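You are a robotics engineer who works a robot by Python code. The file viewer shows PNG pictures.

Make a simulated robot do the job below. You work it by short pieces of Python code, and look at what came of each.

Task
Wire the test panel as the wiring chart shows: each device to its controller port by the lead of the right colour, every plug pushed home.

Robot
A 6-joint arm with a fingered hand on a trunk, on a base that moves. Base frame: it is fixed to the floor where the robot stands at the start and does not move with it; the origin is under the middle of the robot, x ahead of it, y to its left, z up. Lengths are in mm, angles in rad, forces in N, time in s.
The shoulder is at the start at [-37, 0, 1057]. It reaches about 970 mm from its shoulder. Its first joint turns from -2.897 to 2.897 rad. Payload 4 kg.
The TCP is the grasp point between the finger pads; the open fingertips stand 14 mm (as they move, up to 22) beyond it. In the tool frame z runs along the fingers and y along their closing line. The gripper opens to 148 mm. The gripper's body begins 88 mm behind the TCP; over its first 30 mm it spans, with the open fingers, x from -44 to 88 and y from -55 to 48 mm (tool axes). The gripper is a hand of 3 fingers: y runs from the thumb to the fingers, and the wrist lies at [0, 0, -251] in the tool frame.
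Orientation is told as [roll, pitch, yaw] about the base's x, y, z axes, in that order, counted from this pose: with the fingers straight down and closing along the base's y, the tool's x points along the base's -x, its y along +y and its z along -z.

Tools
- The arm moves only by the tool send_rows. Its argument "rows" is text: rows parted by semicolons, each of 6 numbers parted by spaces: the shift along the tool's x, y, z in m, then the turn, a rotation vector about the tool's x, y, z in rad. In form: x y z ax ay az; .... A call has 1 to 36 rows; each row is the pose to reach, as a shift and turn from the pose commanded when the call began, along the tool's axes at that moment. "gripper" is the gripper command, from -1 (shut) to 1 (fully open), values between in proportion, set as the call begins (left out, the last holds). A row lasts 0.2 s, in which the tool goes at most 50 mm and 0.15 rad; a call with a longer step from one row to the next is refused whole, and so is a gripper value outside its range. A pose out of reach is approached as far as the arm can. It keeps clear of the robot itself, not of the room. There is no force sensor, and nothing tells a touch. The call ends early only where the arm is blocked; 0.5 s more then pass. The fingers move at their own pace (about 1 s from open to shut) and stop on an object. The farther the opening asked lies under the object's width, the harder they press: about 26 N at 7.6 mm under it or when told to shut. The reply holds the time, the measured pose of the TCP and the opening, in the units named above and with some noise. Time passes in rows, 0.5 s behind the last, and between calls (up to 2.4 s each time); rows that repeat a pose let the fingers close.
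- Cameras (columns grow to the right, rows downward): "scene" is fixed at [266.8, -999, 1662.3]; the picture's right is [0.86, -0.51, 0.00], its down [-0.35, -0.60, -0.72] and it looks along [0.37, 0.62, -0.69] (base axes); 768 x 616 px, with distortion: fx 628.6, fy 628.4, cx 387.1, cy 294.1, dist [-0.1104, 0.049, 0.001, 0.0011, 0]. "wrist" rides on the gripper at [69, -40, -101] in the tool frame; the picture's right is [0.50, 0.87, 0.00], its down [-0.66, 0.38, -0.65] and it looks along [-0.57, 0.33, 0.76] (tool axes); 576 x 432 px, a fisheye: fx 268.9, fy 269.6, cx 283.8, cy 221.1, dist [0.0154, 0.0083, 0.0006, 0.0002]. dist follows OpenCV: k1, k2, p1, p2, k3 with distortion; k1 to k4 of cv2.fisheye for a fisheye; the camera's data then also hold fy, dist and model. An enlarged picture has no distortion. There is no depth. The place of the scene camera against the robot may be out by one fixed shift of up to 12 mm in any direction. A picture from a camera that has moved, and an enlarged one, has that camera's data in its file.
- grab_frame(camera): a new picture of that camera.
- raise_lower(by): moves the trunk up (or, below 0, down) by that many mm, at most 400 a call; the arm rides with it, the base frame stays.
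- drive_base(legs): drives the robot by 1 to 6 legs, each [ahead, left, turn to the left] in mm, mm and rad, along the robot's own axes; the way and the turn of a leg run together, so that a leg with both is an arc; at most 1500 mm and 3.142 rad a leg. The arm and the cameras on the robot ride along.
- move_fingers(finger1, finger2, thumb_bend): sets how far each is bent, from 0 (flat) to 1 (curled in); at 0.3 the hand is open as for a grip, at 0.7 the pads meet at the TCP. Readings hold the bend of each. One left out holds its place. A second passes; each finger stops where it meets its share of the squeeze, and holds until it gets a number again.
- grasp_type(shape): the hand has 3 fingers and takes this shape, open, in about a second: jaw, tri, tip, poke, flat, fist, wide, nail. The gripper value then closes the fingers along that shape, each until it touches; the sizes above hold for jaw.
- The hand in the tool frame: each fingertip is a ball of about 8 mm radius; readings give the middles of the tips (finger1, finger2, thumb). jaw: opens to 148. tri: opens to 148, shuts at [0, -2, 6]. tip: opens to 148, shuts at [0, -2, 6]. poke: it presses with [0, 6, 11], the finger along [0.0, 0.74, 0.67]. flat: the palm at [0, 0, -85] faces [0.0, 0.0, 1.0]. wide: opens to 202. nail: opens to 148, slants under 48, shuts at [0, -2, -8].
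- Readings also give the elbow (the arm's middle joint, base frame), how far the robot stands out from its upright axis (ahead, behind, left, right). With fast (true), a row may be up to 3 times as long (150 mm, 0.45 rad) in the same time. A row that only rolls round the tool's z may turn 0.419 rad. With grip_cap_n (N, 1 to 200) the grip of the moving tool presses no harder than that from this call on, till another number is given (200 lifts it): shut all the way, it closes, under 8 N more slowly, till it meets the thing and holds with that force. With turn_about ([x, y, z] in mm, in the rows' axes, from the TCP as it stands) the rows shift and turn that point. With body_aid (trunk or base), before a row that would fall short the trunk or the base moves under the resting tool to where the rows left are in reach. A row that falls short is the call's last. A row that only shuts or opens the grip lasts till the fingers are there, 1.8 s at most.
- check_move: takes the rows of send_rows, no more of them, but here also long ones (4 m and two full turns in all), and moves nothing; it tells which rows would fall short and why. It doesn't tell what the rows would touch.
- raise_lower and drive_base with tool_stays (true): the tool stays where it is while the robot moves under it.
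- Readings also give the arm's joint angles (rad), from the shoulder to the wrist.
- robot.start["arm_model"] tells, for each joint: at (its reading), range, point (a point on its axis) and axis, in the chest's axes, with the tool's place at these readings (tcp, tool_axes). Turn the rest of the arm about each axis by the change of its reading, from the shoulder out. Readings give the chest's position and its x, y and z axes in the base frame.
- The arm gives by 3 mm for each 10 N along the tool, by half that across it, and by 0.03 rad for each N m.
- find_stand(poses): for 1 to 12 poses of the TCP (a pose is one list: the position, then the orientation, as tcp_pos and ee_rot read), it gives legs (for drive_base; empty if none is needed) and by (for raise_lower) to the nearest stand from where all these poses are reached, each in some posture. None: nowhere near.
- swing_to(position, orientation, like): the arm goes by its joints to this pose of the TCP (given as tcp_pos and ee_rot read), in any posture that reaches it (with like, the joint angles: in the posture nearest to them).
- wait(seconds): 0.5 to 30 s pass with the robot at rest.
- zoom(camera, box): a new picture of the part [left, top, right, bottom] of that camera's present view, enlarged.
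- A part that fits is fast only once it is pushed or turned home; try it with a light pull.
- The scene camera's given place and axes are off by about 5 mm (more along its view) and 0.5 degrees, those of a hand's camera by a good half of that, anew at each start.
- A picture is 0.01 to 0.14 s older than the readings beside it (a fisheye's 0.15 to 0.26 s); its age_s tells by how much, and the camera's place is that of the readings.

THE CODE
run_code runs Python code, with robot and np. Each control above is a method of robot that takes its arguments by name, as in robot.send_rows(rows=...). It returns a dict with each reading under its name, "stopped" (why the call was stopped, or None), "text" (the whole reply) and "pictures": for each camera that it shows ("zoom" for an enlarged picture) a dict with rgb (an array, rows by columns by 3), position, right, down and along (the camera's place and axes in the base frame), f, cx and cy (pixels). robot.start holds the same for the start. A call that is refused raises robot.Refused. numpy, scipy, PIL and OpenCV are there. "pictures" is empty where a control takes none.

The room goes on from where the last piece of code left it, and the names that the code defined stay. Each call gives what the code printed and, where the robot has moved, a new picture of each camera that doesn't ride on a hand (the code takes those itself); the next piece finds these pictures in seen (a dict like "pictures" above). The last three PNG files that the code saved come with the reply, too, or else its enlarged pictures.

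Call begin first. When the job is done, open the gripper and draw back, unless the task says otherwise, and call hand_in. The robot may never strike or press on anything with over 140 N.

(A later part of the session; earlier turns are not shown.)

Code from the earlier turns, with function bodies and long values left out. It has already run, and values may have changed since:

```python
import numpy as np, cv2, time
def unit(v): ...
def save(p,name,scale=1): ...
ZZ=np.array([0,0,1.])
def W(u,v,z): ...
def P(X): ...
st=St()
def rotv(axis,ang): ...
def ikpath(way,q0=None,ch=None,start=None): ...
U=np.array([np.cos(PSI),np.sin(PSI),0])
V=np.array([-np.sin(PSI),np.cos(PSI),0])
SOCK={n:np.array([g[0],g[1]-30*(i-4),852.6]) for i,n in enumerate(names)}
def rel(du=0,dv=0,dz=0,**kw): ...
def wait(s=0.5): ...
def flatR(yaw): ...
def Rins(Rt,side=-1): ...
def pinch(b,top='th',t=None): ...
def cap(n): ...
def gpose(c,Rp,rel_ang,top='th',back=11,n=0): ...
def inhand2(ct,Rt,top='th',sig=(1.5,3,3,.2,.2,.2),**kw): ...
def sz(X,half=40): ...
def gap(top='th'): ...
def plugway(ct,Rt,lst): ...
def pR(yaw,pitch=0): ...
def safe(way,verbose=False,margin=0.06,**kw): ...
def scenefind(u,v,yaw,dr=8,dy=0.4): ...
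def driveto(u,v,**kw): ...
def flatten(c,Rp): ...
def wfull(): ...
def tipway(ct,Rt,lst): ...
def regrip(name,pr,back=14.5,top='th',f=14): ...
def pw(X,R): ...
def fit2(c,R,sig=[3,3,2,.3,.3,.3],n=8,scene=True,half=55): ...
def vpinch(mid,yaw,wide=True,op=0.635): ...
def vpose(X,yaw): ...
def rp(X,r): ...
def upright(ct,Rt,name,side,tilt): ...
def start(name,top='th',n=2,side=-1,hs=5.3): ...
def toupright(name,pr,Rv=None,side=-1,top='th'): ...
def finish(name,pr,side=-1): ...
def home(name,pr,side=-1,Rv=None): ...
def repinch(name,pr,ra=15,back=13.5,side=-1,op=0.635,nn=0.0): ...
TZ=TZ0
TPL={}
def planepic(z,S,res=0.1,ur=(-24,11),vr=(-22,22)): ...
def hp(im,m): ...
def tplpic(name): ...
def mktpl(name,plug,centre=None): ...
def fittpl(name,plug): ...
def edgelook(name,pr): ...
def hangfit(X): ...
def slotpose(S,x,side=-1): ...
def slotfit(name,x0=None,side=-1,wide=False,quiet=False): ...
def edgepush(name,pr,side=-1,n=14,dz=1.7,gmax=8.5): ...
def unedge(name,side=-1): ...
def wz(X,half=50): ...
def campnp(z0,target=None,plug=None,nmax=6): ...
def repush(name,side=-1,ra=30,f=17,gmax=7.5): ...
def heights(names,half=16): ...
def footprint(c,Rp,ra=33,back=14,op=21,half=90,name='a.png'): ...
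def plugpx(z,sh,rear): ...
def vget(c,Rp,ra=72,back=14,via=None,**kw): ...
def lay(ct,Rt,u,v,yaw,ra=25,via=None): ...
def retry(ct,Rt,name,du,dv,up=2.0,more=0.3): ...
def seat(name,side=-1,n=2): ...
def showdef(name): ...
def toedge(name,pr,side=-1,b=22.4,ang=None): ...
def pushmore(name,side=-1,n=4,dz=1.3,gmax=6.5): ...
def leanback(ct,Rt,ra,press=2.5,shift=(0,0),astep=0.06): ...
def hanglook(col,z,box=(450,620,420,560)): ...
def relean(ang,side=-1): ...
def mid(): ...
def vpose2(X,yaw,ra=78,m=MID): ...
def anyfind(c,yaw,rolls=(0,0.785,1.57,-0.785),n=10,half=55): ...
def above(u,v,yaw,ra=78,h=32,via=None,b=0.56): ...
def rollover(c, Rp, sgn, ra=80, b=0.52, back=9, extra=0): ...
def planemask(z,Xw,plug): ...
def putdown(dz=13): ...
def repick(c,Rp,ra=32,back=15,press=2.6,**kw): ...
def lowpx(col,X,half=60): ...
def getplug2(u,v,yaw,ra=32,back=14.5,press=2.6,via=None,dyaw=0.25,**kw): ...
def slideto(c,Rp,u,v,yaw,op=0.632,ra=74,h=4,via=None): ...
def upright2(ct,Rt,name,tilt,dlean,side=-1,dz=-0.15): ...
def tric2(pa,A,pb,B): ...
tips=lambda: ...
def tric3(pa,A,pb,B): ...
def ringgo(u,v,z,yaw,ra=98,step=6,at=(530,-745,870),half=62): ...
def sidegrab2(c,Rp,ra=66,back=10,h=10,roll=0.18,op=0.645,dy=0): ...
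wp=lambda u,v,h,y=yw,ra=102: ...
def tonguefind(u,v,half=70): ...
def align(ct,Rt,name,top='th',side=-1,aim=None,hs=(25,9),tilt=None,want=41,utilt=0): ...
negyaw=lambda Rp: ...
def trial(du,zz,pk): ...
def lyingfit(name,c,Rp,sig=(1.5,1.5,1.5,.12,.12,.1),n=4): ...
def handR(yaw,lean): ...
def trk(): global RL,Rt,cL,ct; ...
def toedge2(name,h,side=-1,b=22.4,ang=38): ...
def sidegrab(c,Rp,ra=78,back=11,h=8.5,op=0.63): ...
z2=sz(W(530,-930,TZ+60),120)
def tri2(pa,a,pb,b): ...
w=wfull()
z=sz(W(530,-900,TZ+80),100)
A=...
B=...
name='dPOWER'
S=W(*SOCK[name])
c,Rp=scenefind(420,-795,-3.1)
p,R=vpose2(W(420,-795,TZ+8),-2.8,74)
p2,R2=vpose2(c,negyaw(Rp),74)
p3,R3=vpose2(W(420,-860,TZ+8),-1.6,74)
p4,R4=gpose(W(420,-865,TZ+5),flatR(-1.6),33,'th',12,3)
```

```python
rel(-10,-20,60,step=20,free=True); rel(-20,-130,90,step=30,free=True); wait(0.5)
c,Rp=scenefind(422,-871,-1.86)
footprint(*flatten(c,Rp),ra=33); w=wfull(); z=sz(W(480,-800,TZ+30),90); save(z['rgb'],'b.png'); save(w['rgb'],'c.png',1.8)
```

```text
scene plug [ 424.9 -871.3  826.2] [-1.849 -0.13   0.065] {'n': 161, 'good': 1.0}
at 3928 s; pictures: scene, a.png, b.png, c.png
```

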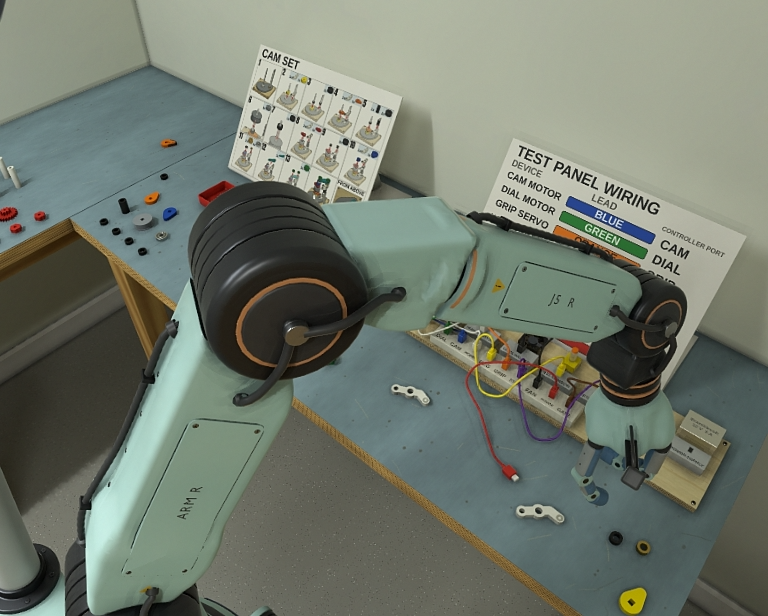

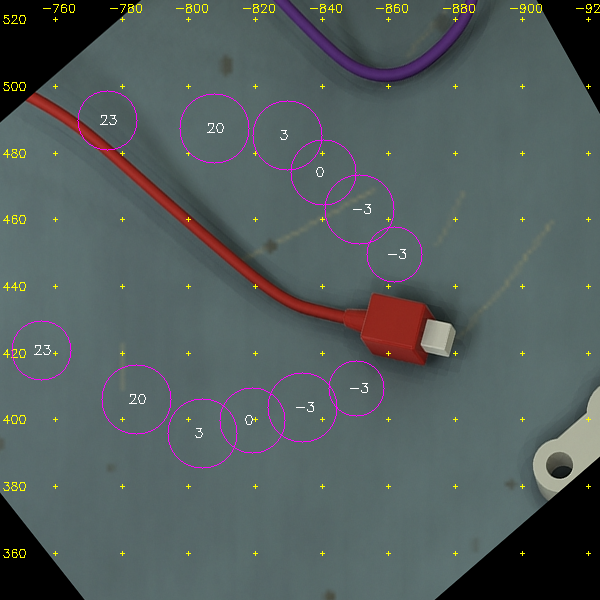

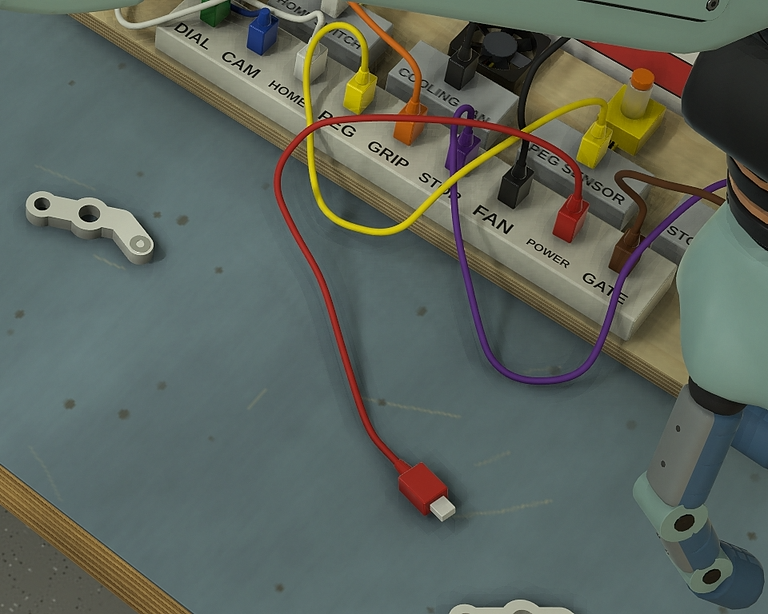

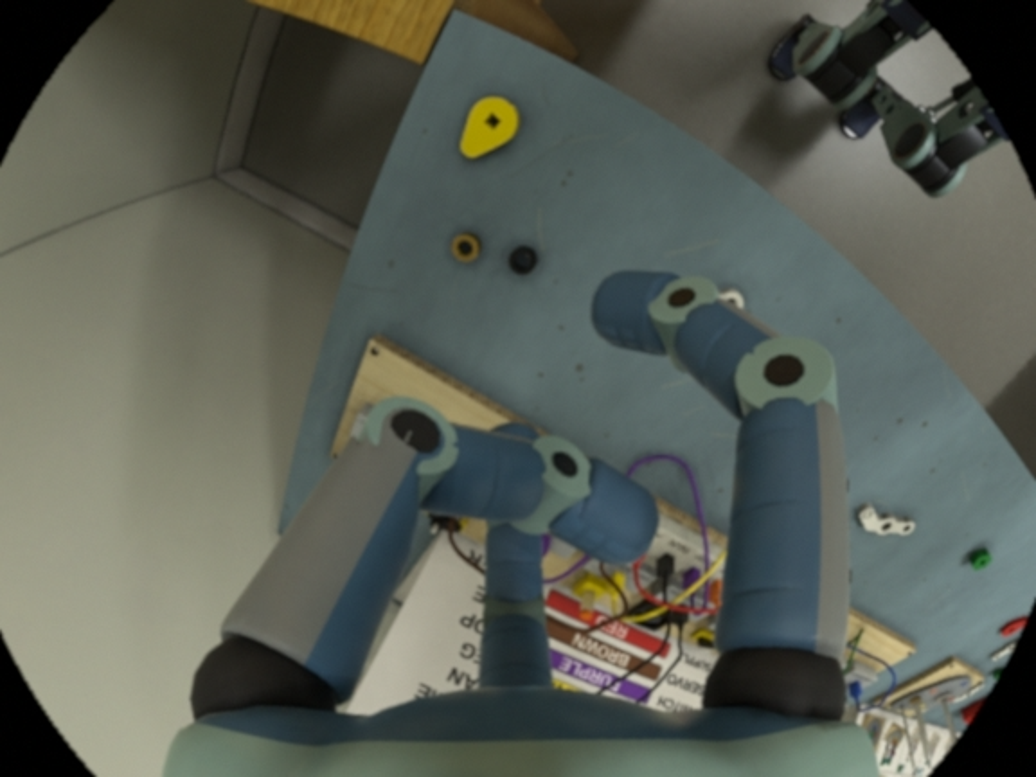

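```python
p,R=gpose(W(423,-871,TZ+5),flatR(-1.855),33,'th',12,3)
ct,Rt=getplug2(423.5,-871.3,-1.855,ra=33,back=14,press=3.0,op=0.63,via=[(W(400,-880,950),R@rotv([1,0,0],0)) ])
```

```text
plug [ 422.3 -870.3  829.4] [-1.881 -0.18   0.068] {'n': 156, 'good': 1.0} low 0.7 e [-0.6 -0.3 -0.1]
ez [-0.5 -0.5  0.3] at table 0.4 6 30.2; 8 26.5; 25.3
sh [-0.14 -2.14 15.71] ang 45.2 ax_x 0.028 n_x 0.041 {'n': 118, 'good': 0.99} tips in plug frame [[-12.8, -12.8, 1.2], [-13.7, 12.5, 1.9]]
[[12.3, 6.7, 6.0], [-12.9, 5.6, 4.6], [-0.1, 27.0, -41.7]]
at 3946 s; pictures: scene, a.png
```

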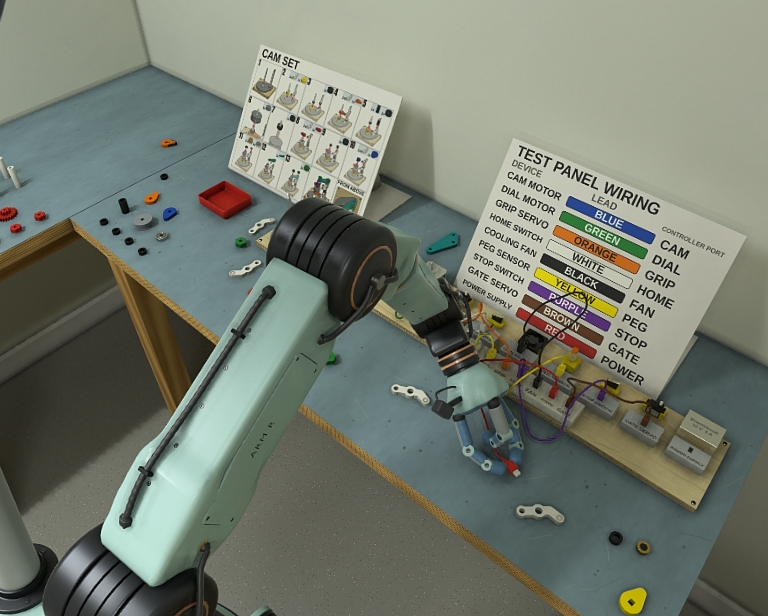

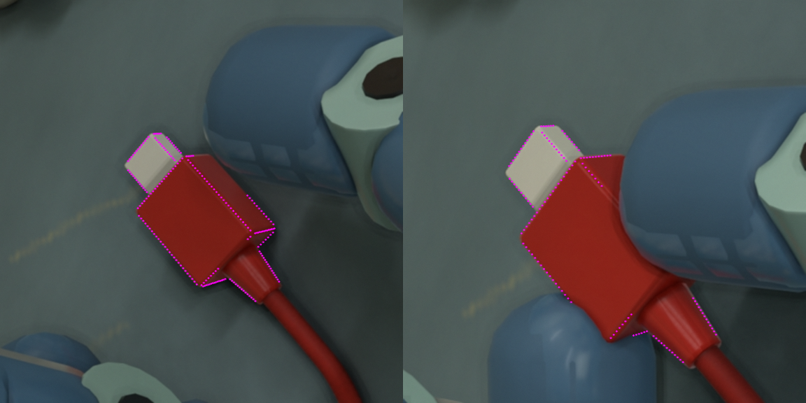

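```python
way=plugway(ct,Rt,[(W(405,-855,880),pR(-1.9,-0.05)),(W(400,-860,930),pR(-1.95,0.15)),(W(405,-910,940),pR(-1.95,0.3))])
safe(way,step=10,astep=0.06); wait(0.5); print(gap())
ct,Rt=inhand2(ct,Rt,'th',sig=(1,2,2,.2,.1,.1)); save(st.im,'a.png'); save(sz(W(510,-830,TZ+60),110)['rgb'],'b.png'); save(wfull()['rgb'],'c.png',1.6)
```

```text
25.262818528422365
sh [-0.11 -2.41 15.55] ang 46.0 ax_x 0.026 n_x 0.03 {'n': 117, 'good': 1.0} tips in plug frame [[-12.9, -12.7, 0.9], [-13.7, 12.5, 1.9]]
at 3951 s; pictures: scene, a.png, b.png, c.png
```

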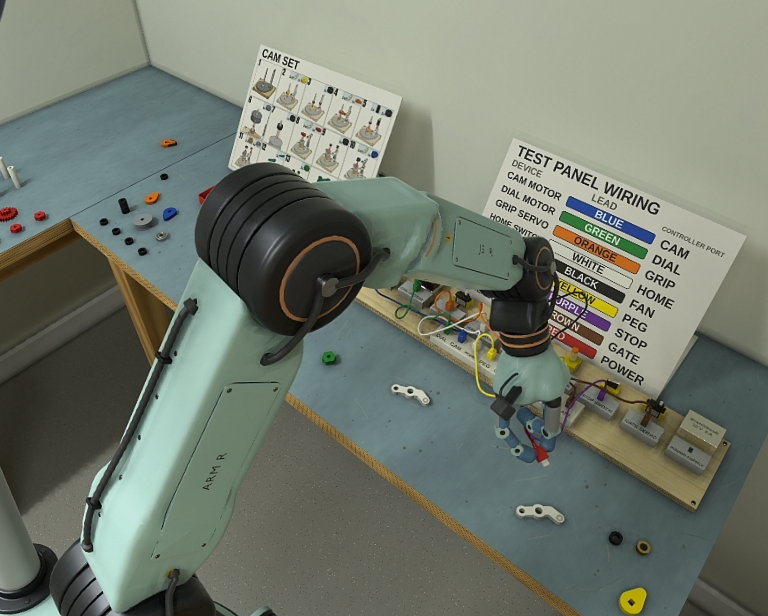

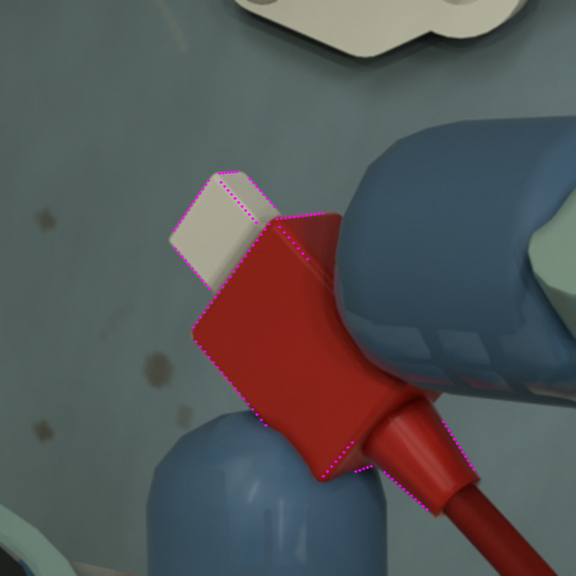

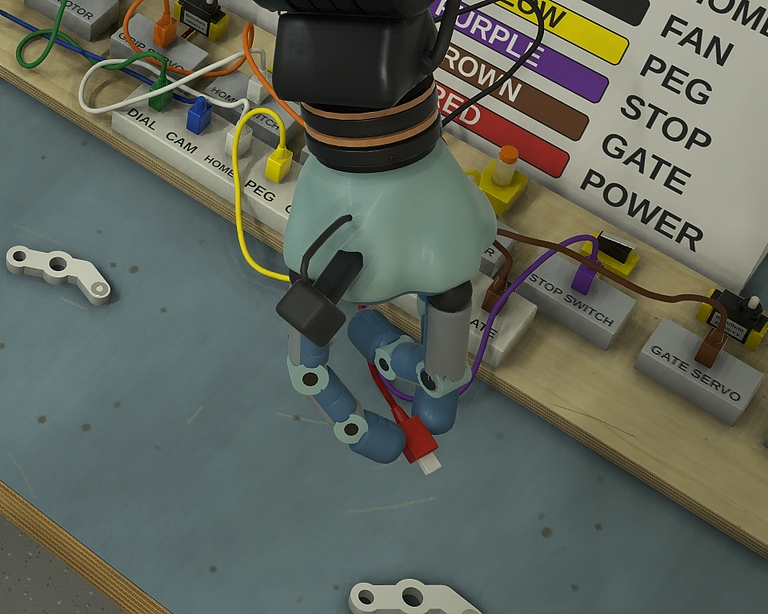

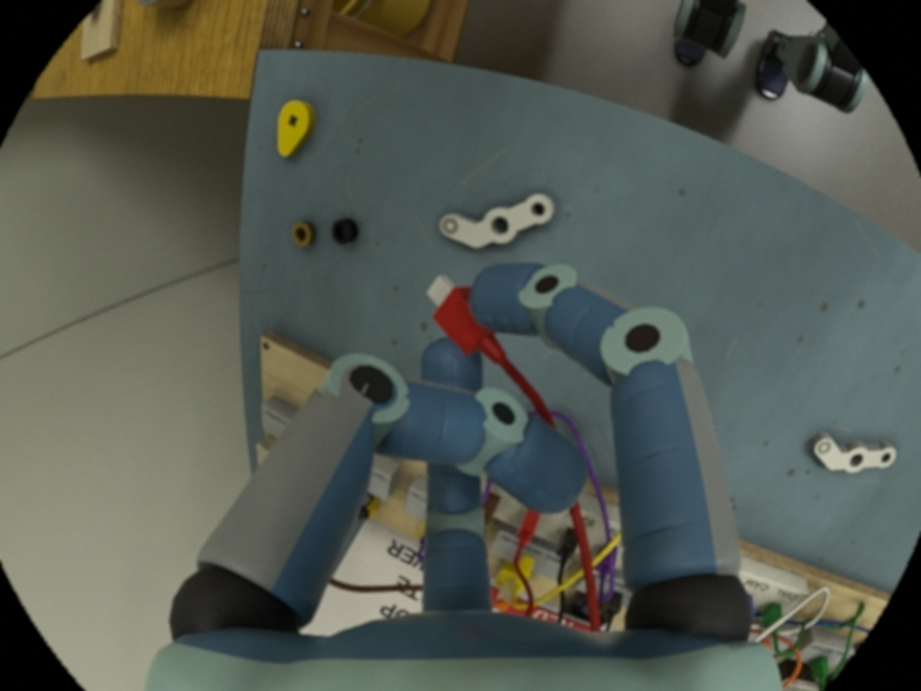

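```python
way=plugway(ct,Rt,[(W(420,-980,905),pR(-2.1,0.4)),(W(440,-1035,880),pR(-2.1,0.45))])
safe(way,step=10,astep=0.06); wait(0.5); print(gap())
ct,Rt=inhand2(ct,Rt,'th',sig=(1,2,2,.2,.1,.1)); z=sz(W(530,-900,TZ+60),110); save(z['rgb'],'b.png'); w=wfull(); save(w['rgb'],'c.png',1.6)
```

```text
25.262818528422365
sh [-0.16 -2.53 15.43] ang 46.4 ax_x 0.017 n_x 0.027 {'n': 117, 'good': 1.0} tips in plug frame [[-13.0, -12.7, 0.8], [-13.6, 12.6, 1.9]]
at 3955 s; pictures: scene, b.png, c.png
```

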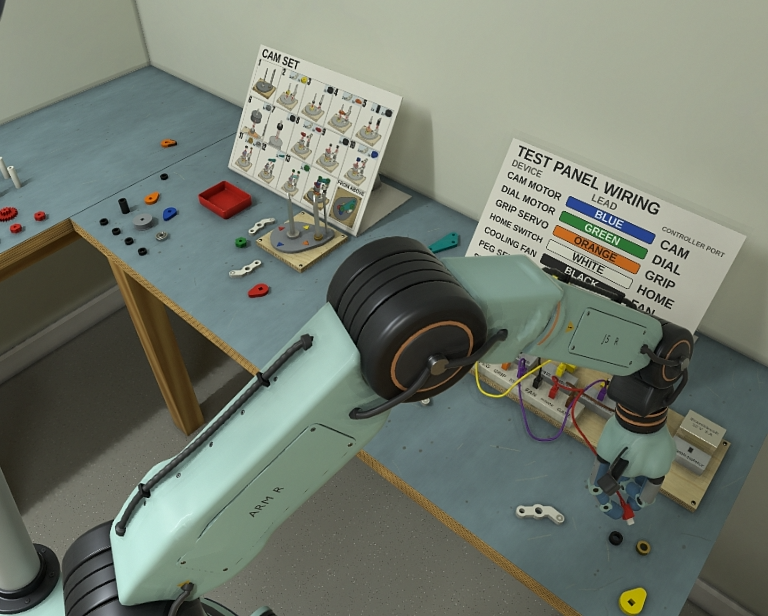

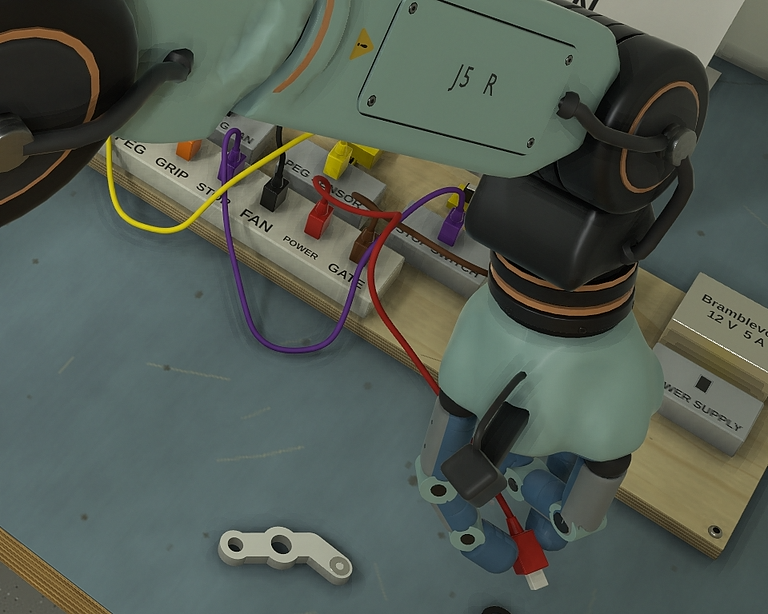

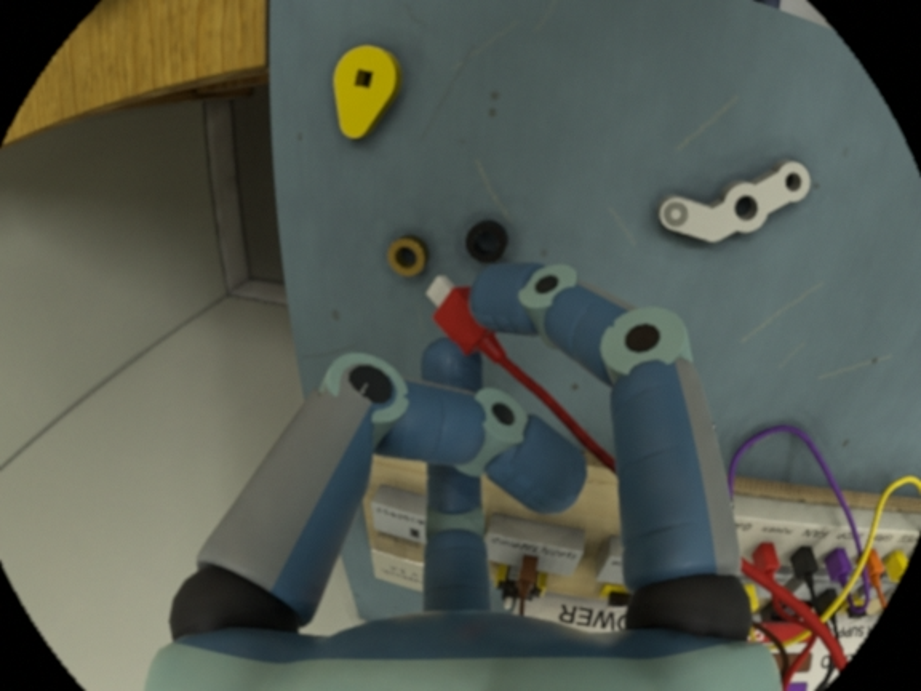

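```python
way=plugway(ct,Rt,[(W(480,-1075,875),pR(-1.9,0.4)),(W(545,-1095,885),pR(-1.6,0.5))])
safe(way,step=8,astep=0.05); wait(0.5); print(gap())
ct,Rt=inhand2(ct,Rt,'th',sig=(1,2,2,.2,.1,.1)); z=sz(W(550,-930,TZ+60),110); save(z['rgb'],'b.png'); w=wfull(); save(w['rgb'],'c.png',1.6)
```

```text
25.262818528422365
sh [-0.29 -2.55 15.58] ang 46.8 ax_x 0.015 n_x 0.016 {'n': 121, 'good': 0.99} tips in plug frame [[-13.1, -12.8, 0.9], [-13.6, 12.4, 2.2]]
at 3959 s; pictures: scene, b.png, c.png
```

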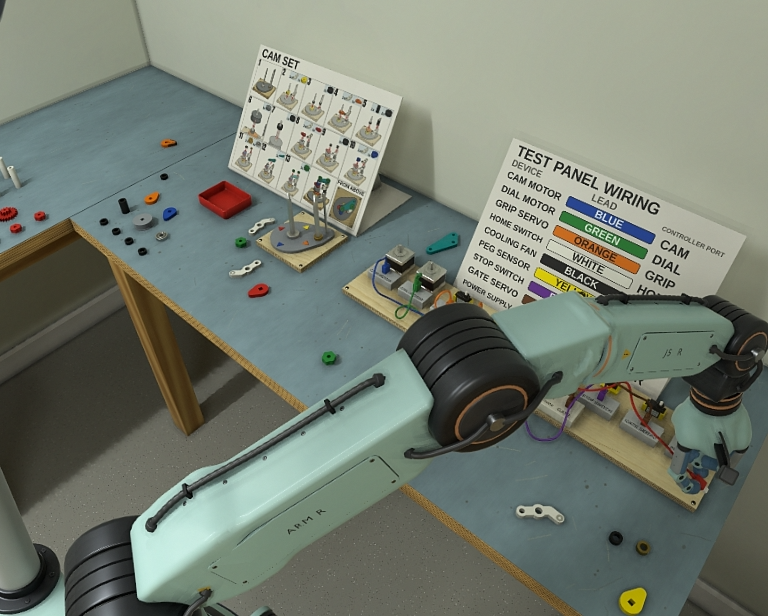

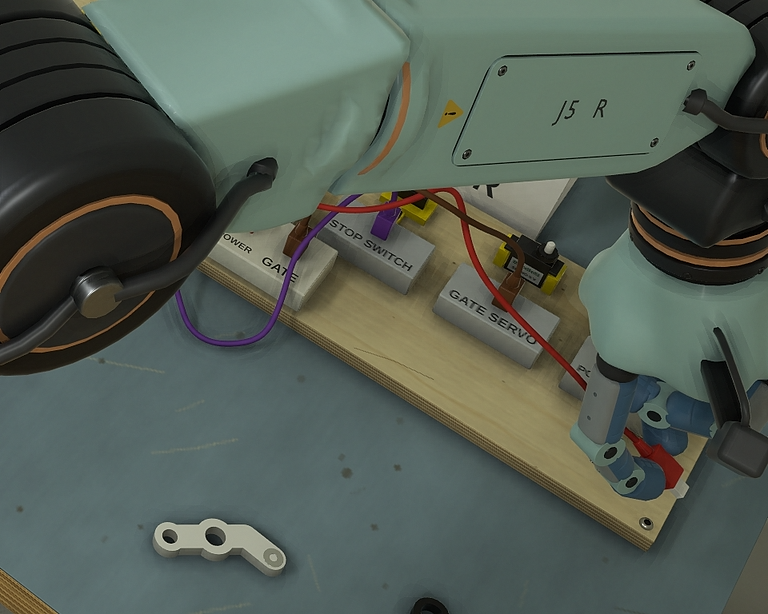

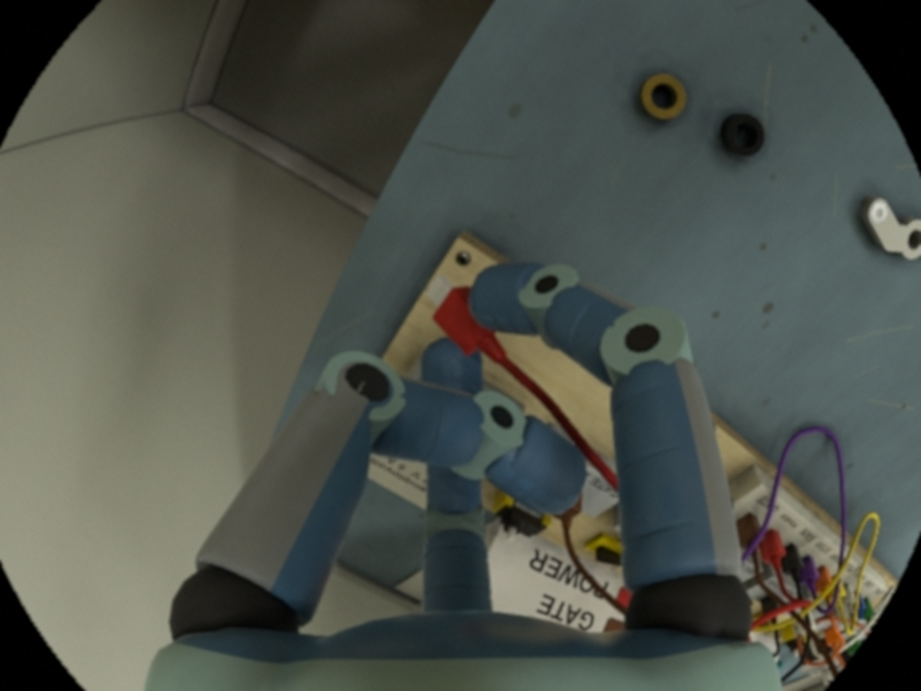

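```python
driveto(40,-830,tool_stays=True); driveto(78,-912,tool_stays=True); print(gap())
way=plugway(ct,Rt,[(W(590,-1085,900),pR(-1.45,0.9)),(W(614,-1074,895),pR(-1.5,1.25))])
safe(way,step=8,astep=0.05,verbose=True); wait(0.5); print(gap())
ct,Rt=inhand2(ct,Rt,'th',sig=(1,2,2,.2,.1,.1)); save(st.im,'a.png'); w=wfull(); save(w['rgb'],'c.png',1.6)
```

```text
base [  41.17 -831.08   -0.  ] tcp [  545. -1088.   900.] [563.0, 307.0, 357.0, 283.0]
base [  74.8  -908.36    0.01] tcp [  545. -1087.   899.] [525.0, 307.0, 357.0, 260.0]
25.262818528422365
[[ 0.28  0.45  0.    1.62 -0.1   0.88 -1.83  0.  ]
 [ 0.33  0.5   0.    1.51  0.08  0.98 -2.04  0.  ]
 [ 0.38  0.57  0.    1.38  0.22  1.11 -2.19  0.  ]
 [ 0.43  0.66  0.    1.24  0.37  1.26 -2.26  0.  ]
 [ 0.47  0.78  0.    1.09  0.5   1.42 -2.3   0.  ]] [ 0.47  0.78  0.    1.09  0.5   1.42 -2.3   0.  ]
25.262818528422365
sh [-0.03 -3.44 14.67] ang 50.9 ax_x 0.019 n_x 0.006 {'n': 124, 'good': 0.99} tips in plug frame [[-13.1, -12.6, 0.4], [-13.6, 12.6, 2.1]]
at 3970 s; pictures: scene, a.png, c.png
```

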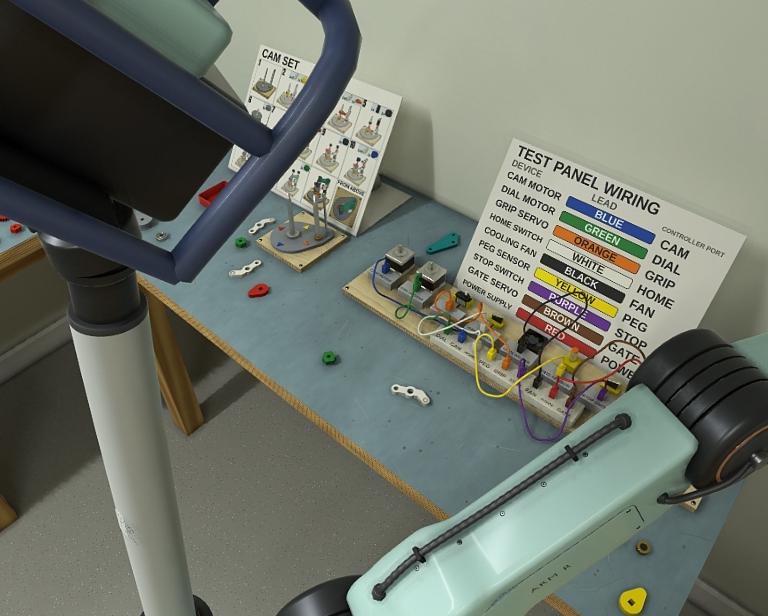

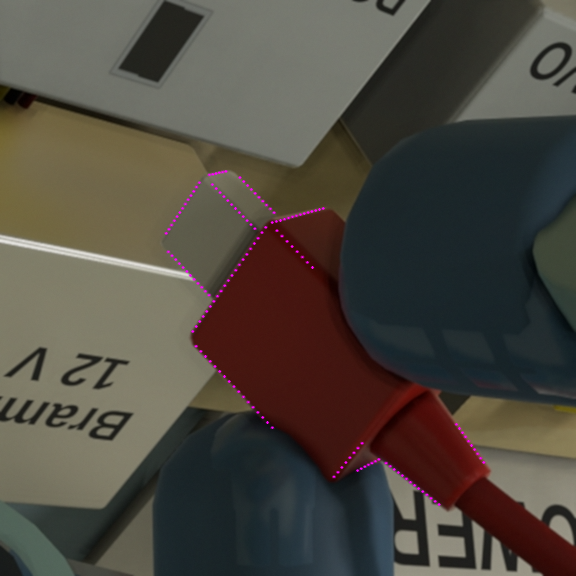

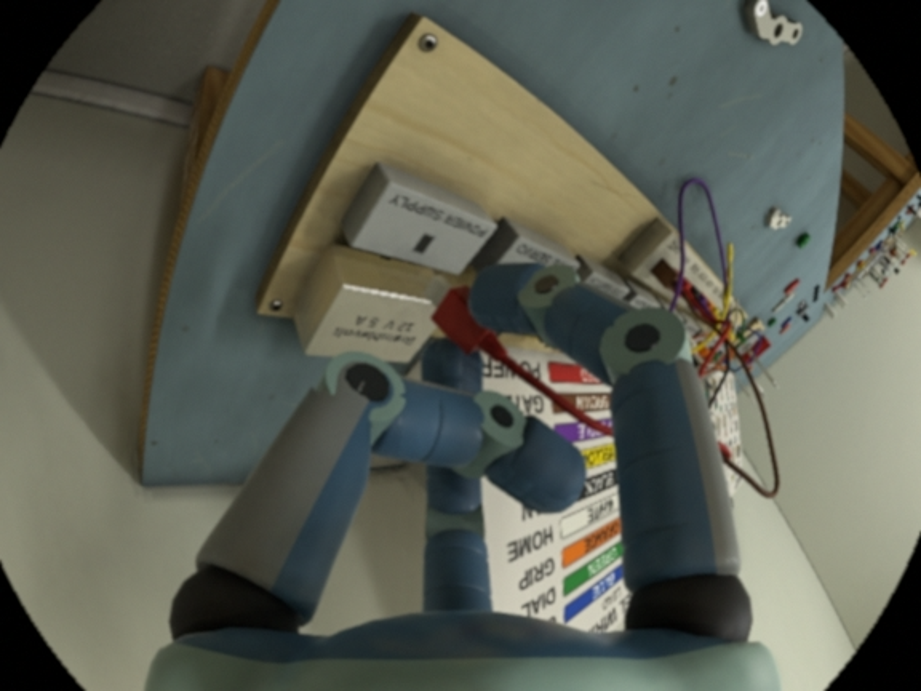

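```python
for a,b in [((697,341),(342,286)),((720,296),(305,355))]: print(P(tri2(z2,a,w,np.array(b)/1.6)).round(1))
def fclear(p,R,box=(641,683,-1091,-1028,864)):
    out=[]
    for s,t in zip((1,-1),np.array(st.r['fingertips'])[:2]):
        rd=np.array([s*.866,.5,0]); h3=t+rd*11.5+[0,0,-13]; h2=h3+rd*18+[0,0,-26]
        for x,r in [(t,8.5),((t+h3)/2,10),(h3,10.5),((h3+h2)/2,10),(h2,10.5)]:
            X=P(p+R@x); q=np.array([np.clip(X[0],box[0],box[1]),np.clip(X[1],box[2],box[3]),min(X[2],box[4])]); out.append(round(np.linalg.norm(X-q)-r,1))
    return out[5:] if P(p+R@np.array([-10.,0,0]))[0]>P(p)[0] else out[:5]
for ut in (0,0.05,0.09):
  for tl in (0.2,0):
    Ri=rotv(V,-ut)@rotv(U,-tl)@Rins(Rt,-1); tip=ct+8*Rt[:,0]
    print(ut,tl,round(np.degrees(np.arccos(-Ri[2,2]))),fclear(S-ZZ*3-Ri@tip,Ri))
print(ikpath([(S-Ri@tip,Ri)],start=st.cmd).round(2)[-1])
```

```text
[  644.2 -1088.8   860.6]
[  685.4 -1088.    860.8]
0 0.2 39 [np.float64(2.4), np.float64(4.5), np.float64(10.6), np.float64(24.1), np.float64(36.6)]
0 0 51 [np.float64(2.4), np.float64(4.0), np.float64(9.6), np.float64(21.9), np.float64(33.2)]
0.05 0.2 40 [np.float64(3.6), np.float64(5.7), np.float64(11.6), np.float64(25.5), np.float64(38.4)]
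0.05 0 51 [np.float64(3.6), np.float64(5.2), np.float64(10.6), np.float64(23.3), np.float64(35.0)]
0.09 0.2 40 [np.float64(4.6), np.float64(6.7), np.float64(12.5), np.float64(26.6), np.float64(39.8)]
0.09 0 51 [np.float64(4.6), np.float64(6.2), np.float64(11.5), np.float64(24.4), np.float64(36.4)]
[ 0.56  0.97  0.    1.03  0.85  1.56 -2.47  0.  ]
at 3970 s; pictures: none, as the robot has not moved
```

```python
cap(13); pinch(0.76); wait(0.5); ct,Rt=inhand2(ct,Rt,'th',sig=(1,2,2,.2,.1,.1))
ct,Rt=align(ct,Rt,name,aim=(-0.4,-0.2),hs=(22,9),tilt=0.1,utilt=0.0)
```

```text
sh [-0.06 -5.26 13.79] ang 53.1 ax_x 0.027 n_x -0.008 {'n': 110, 'good': 0.99} tips in plug frame [[-12.1, -13.3, 2.4], [-13.4, 11.4, 1.9]]
sh [ 0.6  -5.72 12.65] ang 53.4 ax_x 0.013 n_x 0.001 {'n': 116, 'good': 0.96} tips in plug frame [[-12.0, -12.5, 1.4], [-12.9, 12.2, 0.7]]
avgfit [ 0.56 -5.69 12.68] sd [0.05 0.02 0.09] {'n': 118, 'good': 0.93} tips in plug frame [[-12.0, -12.5, 1.5], [-12.9, 12.2, 0.6]]
avgfit [ 0.42 -5.59 12.89] sd [0.05 0.02 0.09] {'n': 116, 'good': 0.98} tips in plug frame [[-12.1, -12.6, 1.5], [-12.9, 12.1, 0.8]]
tip [0.69 2.71 9.98] diff [0.54 2.43 1.06] lean [ 0.002 -0.092] tw 0.007 moved [0.13 0.08 0.04] 0.97 pnp 1 0.0 (True, 0.97)
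tip [-1.3  -1.86  4.71] diff [-0.37  0.77  1.76] lean [ 0.001 -0.104] tw 0.008 moved [0.12 0.08 0.08] 0.99 pnp 1 0.0 (True, 0.95)
tip [ 0.43 -0.03  2.46] diff [0.64 1.27 1.73] lean [-0.001 -0.104] tw 0.009 moved [0.08 0.06 0.03] 0.97 pnp 1 0.0 (True, 0.96)
tip [-0.9  -0.26  1.7 ] diff [-0.02  1.18  1.93] lean [-0.    -0.105] tw 0.007 moved [0.07 0.05 0.06] 0.99 pnp 1 0.0 (True, 0.78)
tip [-0.57 -0.47 -0.68] diff [-0.04  0.92  1.45] lean [ 0.002 -0.104] tw 0.007 moved [0.38 0.4  0.4 ] 0.95 pnp 1 0.0 (True, 0.93)
tip [-0.65 -0.62 -1.13] diff [-0.12  0.77  2.3 ] lean [ 0.002 -0.104] tw 0.007 moved [0.58 0.59 0.6 ] 0.96 pnp 1 0.0 (True, 0.94)
tilt 0.1
at 3982 s; pictures: scene, a.png
```

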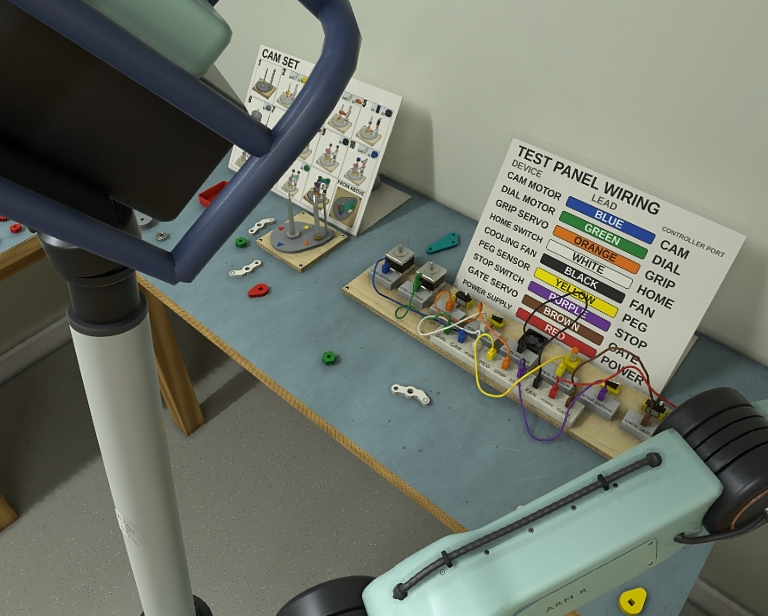

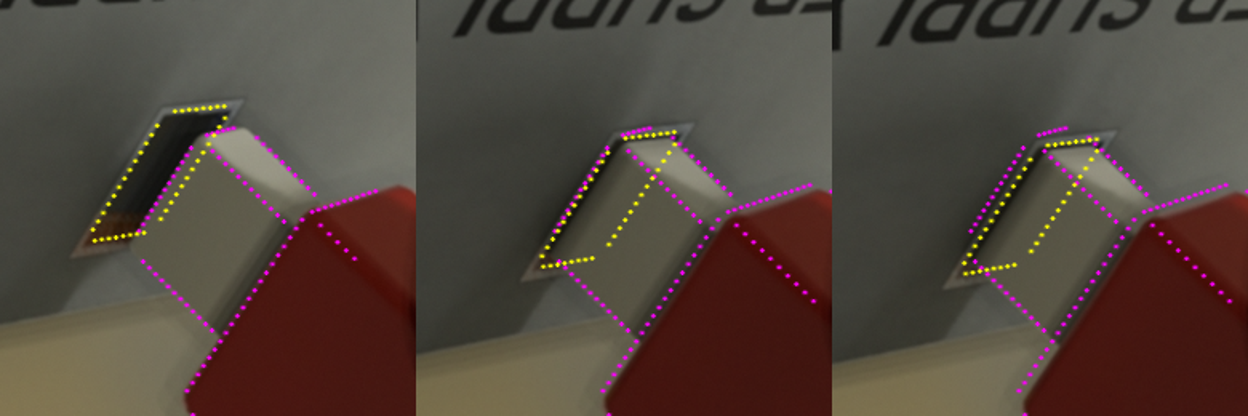

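```python
rel(0,-1.3,-0.3); wait(0.5)
pr=seat(name,n=3)
```

```text
dPOWER h 5.9 lean [-0.03 -0.13] tw -0.05 off [-0.5  0.4] sc 0.77 pin [-12.9  -1.4   2.8] gap 25.2 give [-0.4  1.4  1.6] pnp 1
dPOWER h 5.9 lean [-0.02 -0.11] tw -0.05 off [-0.4  0.5] sc 0.77 pin [-12.6  -1.4   2.2] gap 25.4 give [0.  2.3 1.6] pnp 1
dPOWER h 5.9 lean [ 0.   -0.03] tw -0.06 off [-0.2  0.2] sc 0.78 pin [-12.9  -1.2   2.7] gap 26.3 give [-0.1  0.9  2.3] pnp 1
dPOWER h 6.1 lean [ 0.01 -0.02] tw -0.05 off [-0.2  0.1] sc 0.77 pin [-12.4  -1.1   2.5] gap 26.3 give [-0.2  1.1  2.9] pnp 1
at 3988 s; pictures: scene, a.png
```

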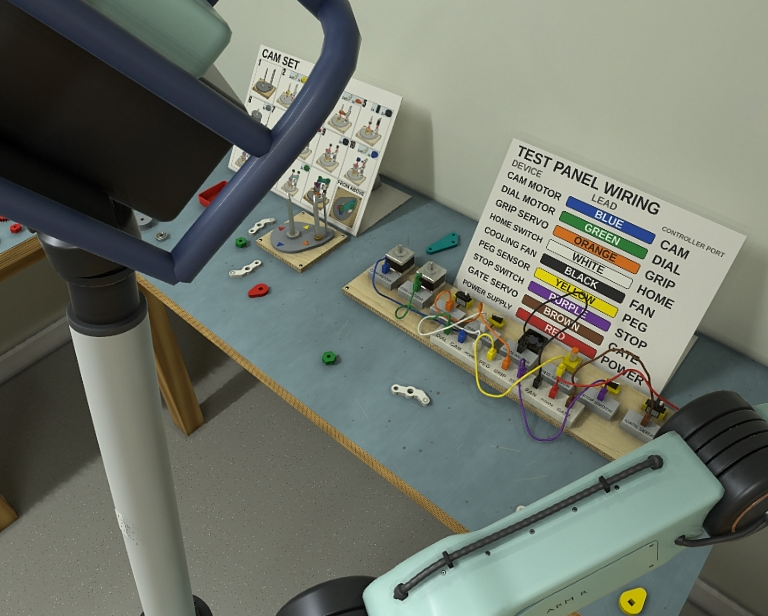

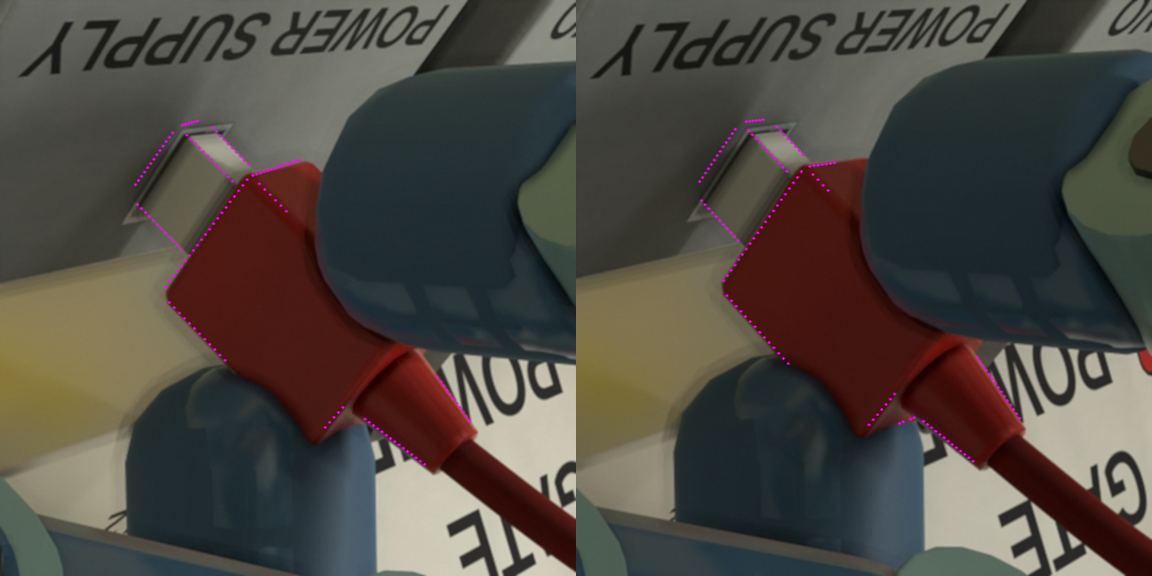

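```python
cap(20); pinch(0.76); wait(0.5); pr=slotfit(name,st.x,-1); ims=[st.im]
for i in range(7):
    l=st.lean; rel(np.clip(l[0]*12,-1,1),np.clip(l[1]*12,-1,1),-0.9,step=2); wait(0.5); pr=slotfit(name,st.x*[.5,.5,1,1,1,1],-1)
    if st.h<4.7 or st.pin[0]>-9.5 or abs(st.pin[2])>4.6 or st.give[2]>6: break
ims.append(st.im); save(np.hstack(ims),'a.png'); print(fclear(*st.ptool,box=(643,686,-1089,-1030,861)))
```

```text
dPOWER h 5.2 lean [-0.04 -0.06] tw 0.02 off [-0.1  0.2] sc 0.77 pin [-12.   -2.2   4.7] gap 24.9 give [-0.2  1.   3. ] pnp 1
dPOWER h 5.8 lean [0.04 0.11] tw -0.01 off [-0.1  0.1] sc 0.79 pin [-12.8  -1.4   2.5] gap 24.8 give [-0.5 -0.1  3.6] pnp 1
dPOWER h 3.7 lean [0.04 0.08] tw -0.02 off [ 0.5 -0.5] sc 0.82 pin [-13.   -1.7   3.8] gap 24.6 give [-0.5 -1.5  2.5] pnp 0
[np.float64(6.4), np.float64(6.6), np.float64(11.0), np.float64(23.6), np.float64(35.4)]
at 3992 s; pictures: scene, a.png
```

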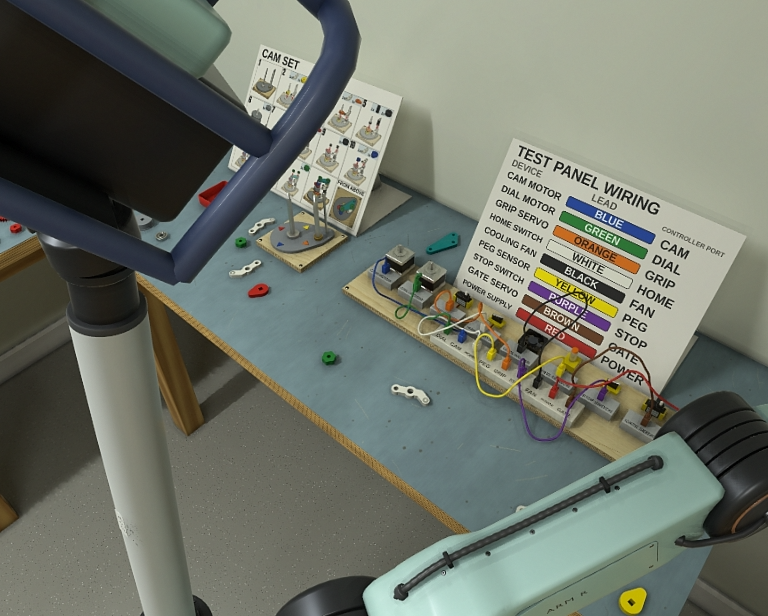

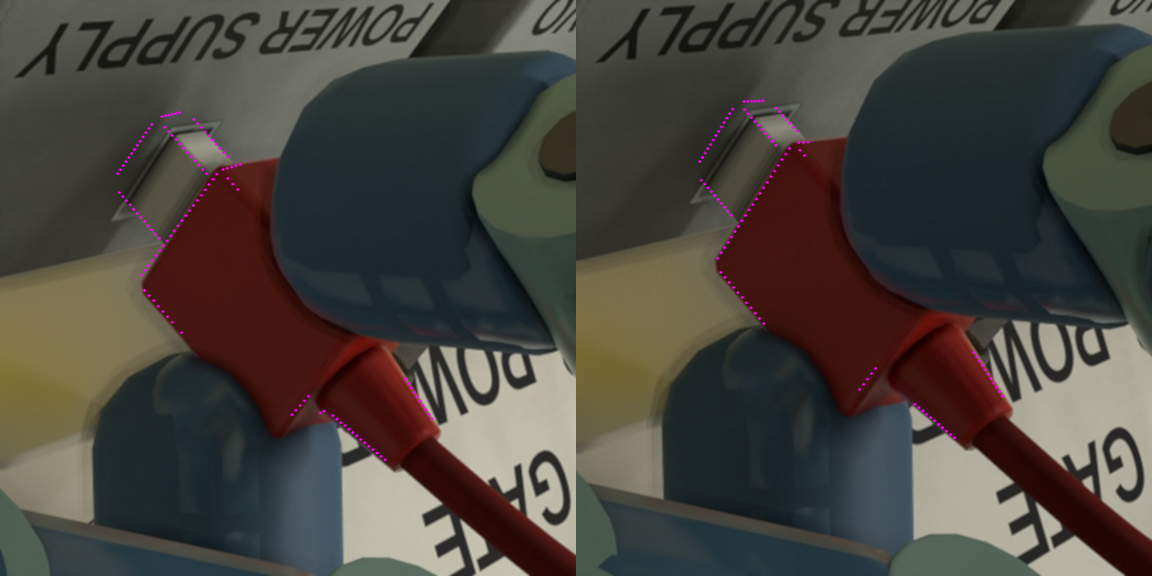

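```python
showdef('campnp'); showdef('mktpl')
for i in range(2): pr=slotfit(name,[0,0,2.6,0,0,0],-1); print(st.pnp)
save(st.z['rgb'],'a.png',1.5)
```

```text
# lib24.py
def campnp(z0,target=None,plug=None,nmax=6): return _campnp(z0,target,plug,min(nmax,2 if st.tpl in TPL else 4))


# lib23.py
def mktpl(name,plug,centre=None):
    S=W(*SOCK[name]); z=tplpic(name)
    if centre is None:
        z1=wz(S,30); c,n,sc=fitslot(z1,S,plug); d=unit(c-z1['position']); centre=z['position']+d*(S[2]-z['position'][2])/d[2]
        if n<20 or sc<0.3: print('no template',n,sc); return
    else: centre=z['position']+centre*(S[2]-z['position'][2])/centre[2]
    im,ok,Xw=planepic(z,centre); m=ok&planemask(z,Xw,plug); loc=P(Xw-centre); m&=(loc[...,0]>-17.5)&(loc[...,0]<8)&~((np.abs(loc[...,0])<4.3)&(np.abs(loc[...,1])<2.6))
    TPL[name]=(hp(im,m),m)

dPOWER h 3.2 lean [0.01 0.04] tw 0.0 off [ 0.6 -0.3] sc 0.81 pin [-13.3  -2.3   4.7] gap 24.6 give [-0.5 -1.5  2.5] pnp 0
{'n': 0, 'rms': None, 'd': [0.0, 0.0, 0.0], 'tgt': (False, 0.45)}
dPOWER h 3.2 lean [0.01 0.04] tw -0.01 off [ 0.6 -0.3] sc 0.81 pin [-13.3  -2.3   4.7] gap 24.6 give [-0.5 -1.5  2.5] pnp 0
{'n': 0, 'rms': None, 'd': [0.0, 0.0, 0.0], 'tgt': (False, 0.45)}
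at 3992 s; pictures: a.png
```

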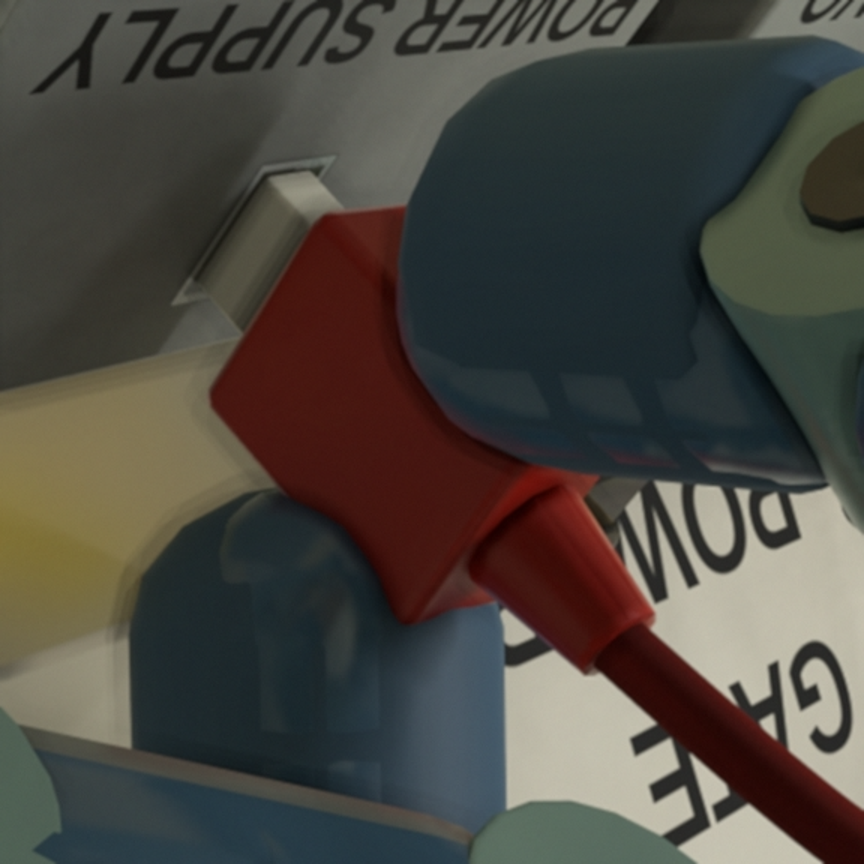

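```python
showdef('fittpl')
z=tplpic(name); im,ok,Xw=planepic(z,S); a,m=TPL[name]
f=lambda x: np.clip(128+x*500,0,255).astype(np.uint8)
save(np.dstack([np.hstack([f(a),f(hp(im,ok)),(m*255).astype(np.uint8)])]*3),'a.png')
```

```text
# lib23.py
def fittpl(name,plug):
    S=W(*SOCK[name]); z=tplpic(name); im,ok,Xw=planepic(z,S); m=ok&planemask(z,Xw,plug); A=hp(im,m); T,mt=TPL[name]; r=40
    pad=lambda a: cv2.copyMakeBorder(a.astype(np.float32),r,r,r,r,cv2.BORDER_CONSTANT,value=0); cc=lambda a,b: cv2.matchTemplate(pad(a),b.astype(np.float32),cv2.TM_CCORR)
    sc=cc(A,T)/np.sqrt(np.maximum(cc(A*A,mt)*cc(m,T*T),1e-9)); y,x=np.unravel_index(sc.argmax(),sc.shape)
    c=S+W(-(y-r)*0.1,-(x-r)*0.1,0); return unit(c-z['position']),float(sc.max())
at 3992 s; pictures: a.png
```

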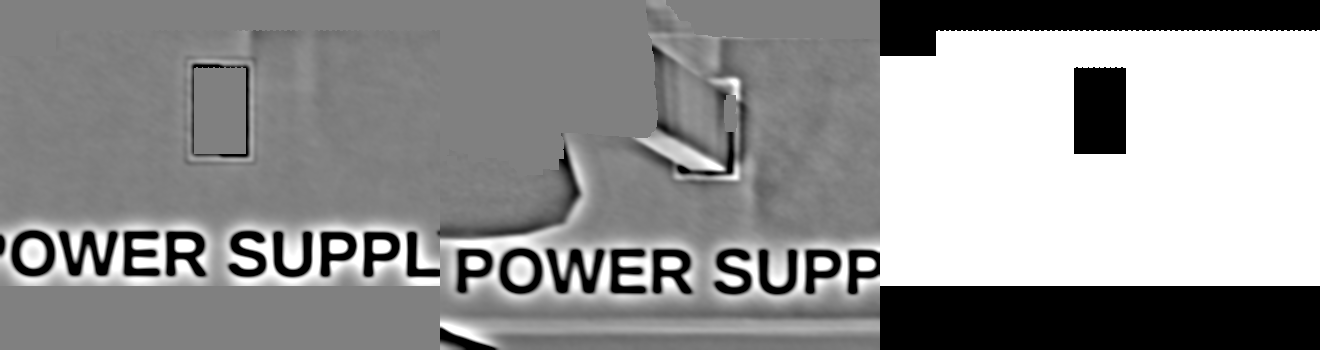

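```python
def fittpl(name,plug):
    S=W(*SOCK[name]); z=tplpic(name); im,ok,Xw=planepic(z,S); m=ok&planemask(z,Xw,plug); A=hp(im,m); T,mt=TPL[name]; r=75
    pad=lambda a: cv2.copyMakeBorder(a.astype(np.float32),r,r,r,r,cv2.BORDER_CONSTANT,value=0); cc=lambda a,b: cv2.matchTemplate(pad(a),b.astype(np.float32),cv2.TM_CCORR)
    sc=cc(A,T)/np.sqrt(np.maximum(cc(A*A,mt)*cc(m,T*T),1e-9)); y,x=np.unravel_index(sc.argmax(),sc.shape)
    c=S+W(-(y-r)*0.1,-(x-r)*0.1,0); return unit(c-z['position']),float(sc.max())
pr=slotfit(name,[0,0,2.6,0,0,0],-1); print(st.pnp); save(st.im,'a.png')
```

```text
dPOWER h 5.8 lean [0.05 0.1 ] tw -0.01 off [-0.2  0.2] sc 0.79 pin [-12.6  -1.2   2.9] gap 24.6 give [-1.  -0.5  4.1] pnp 1
{'n': 1, 'rms': 0.0, 'd': [-0.4, 1.0, 1.5], 'tgt': (False, 0.94)}
at 3992 s; pictures: a.png
```

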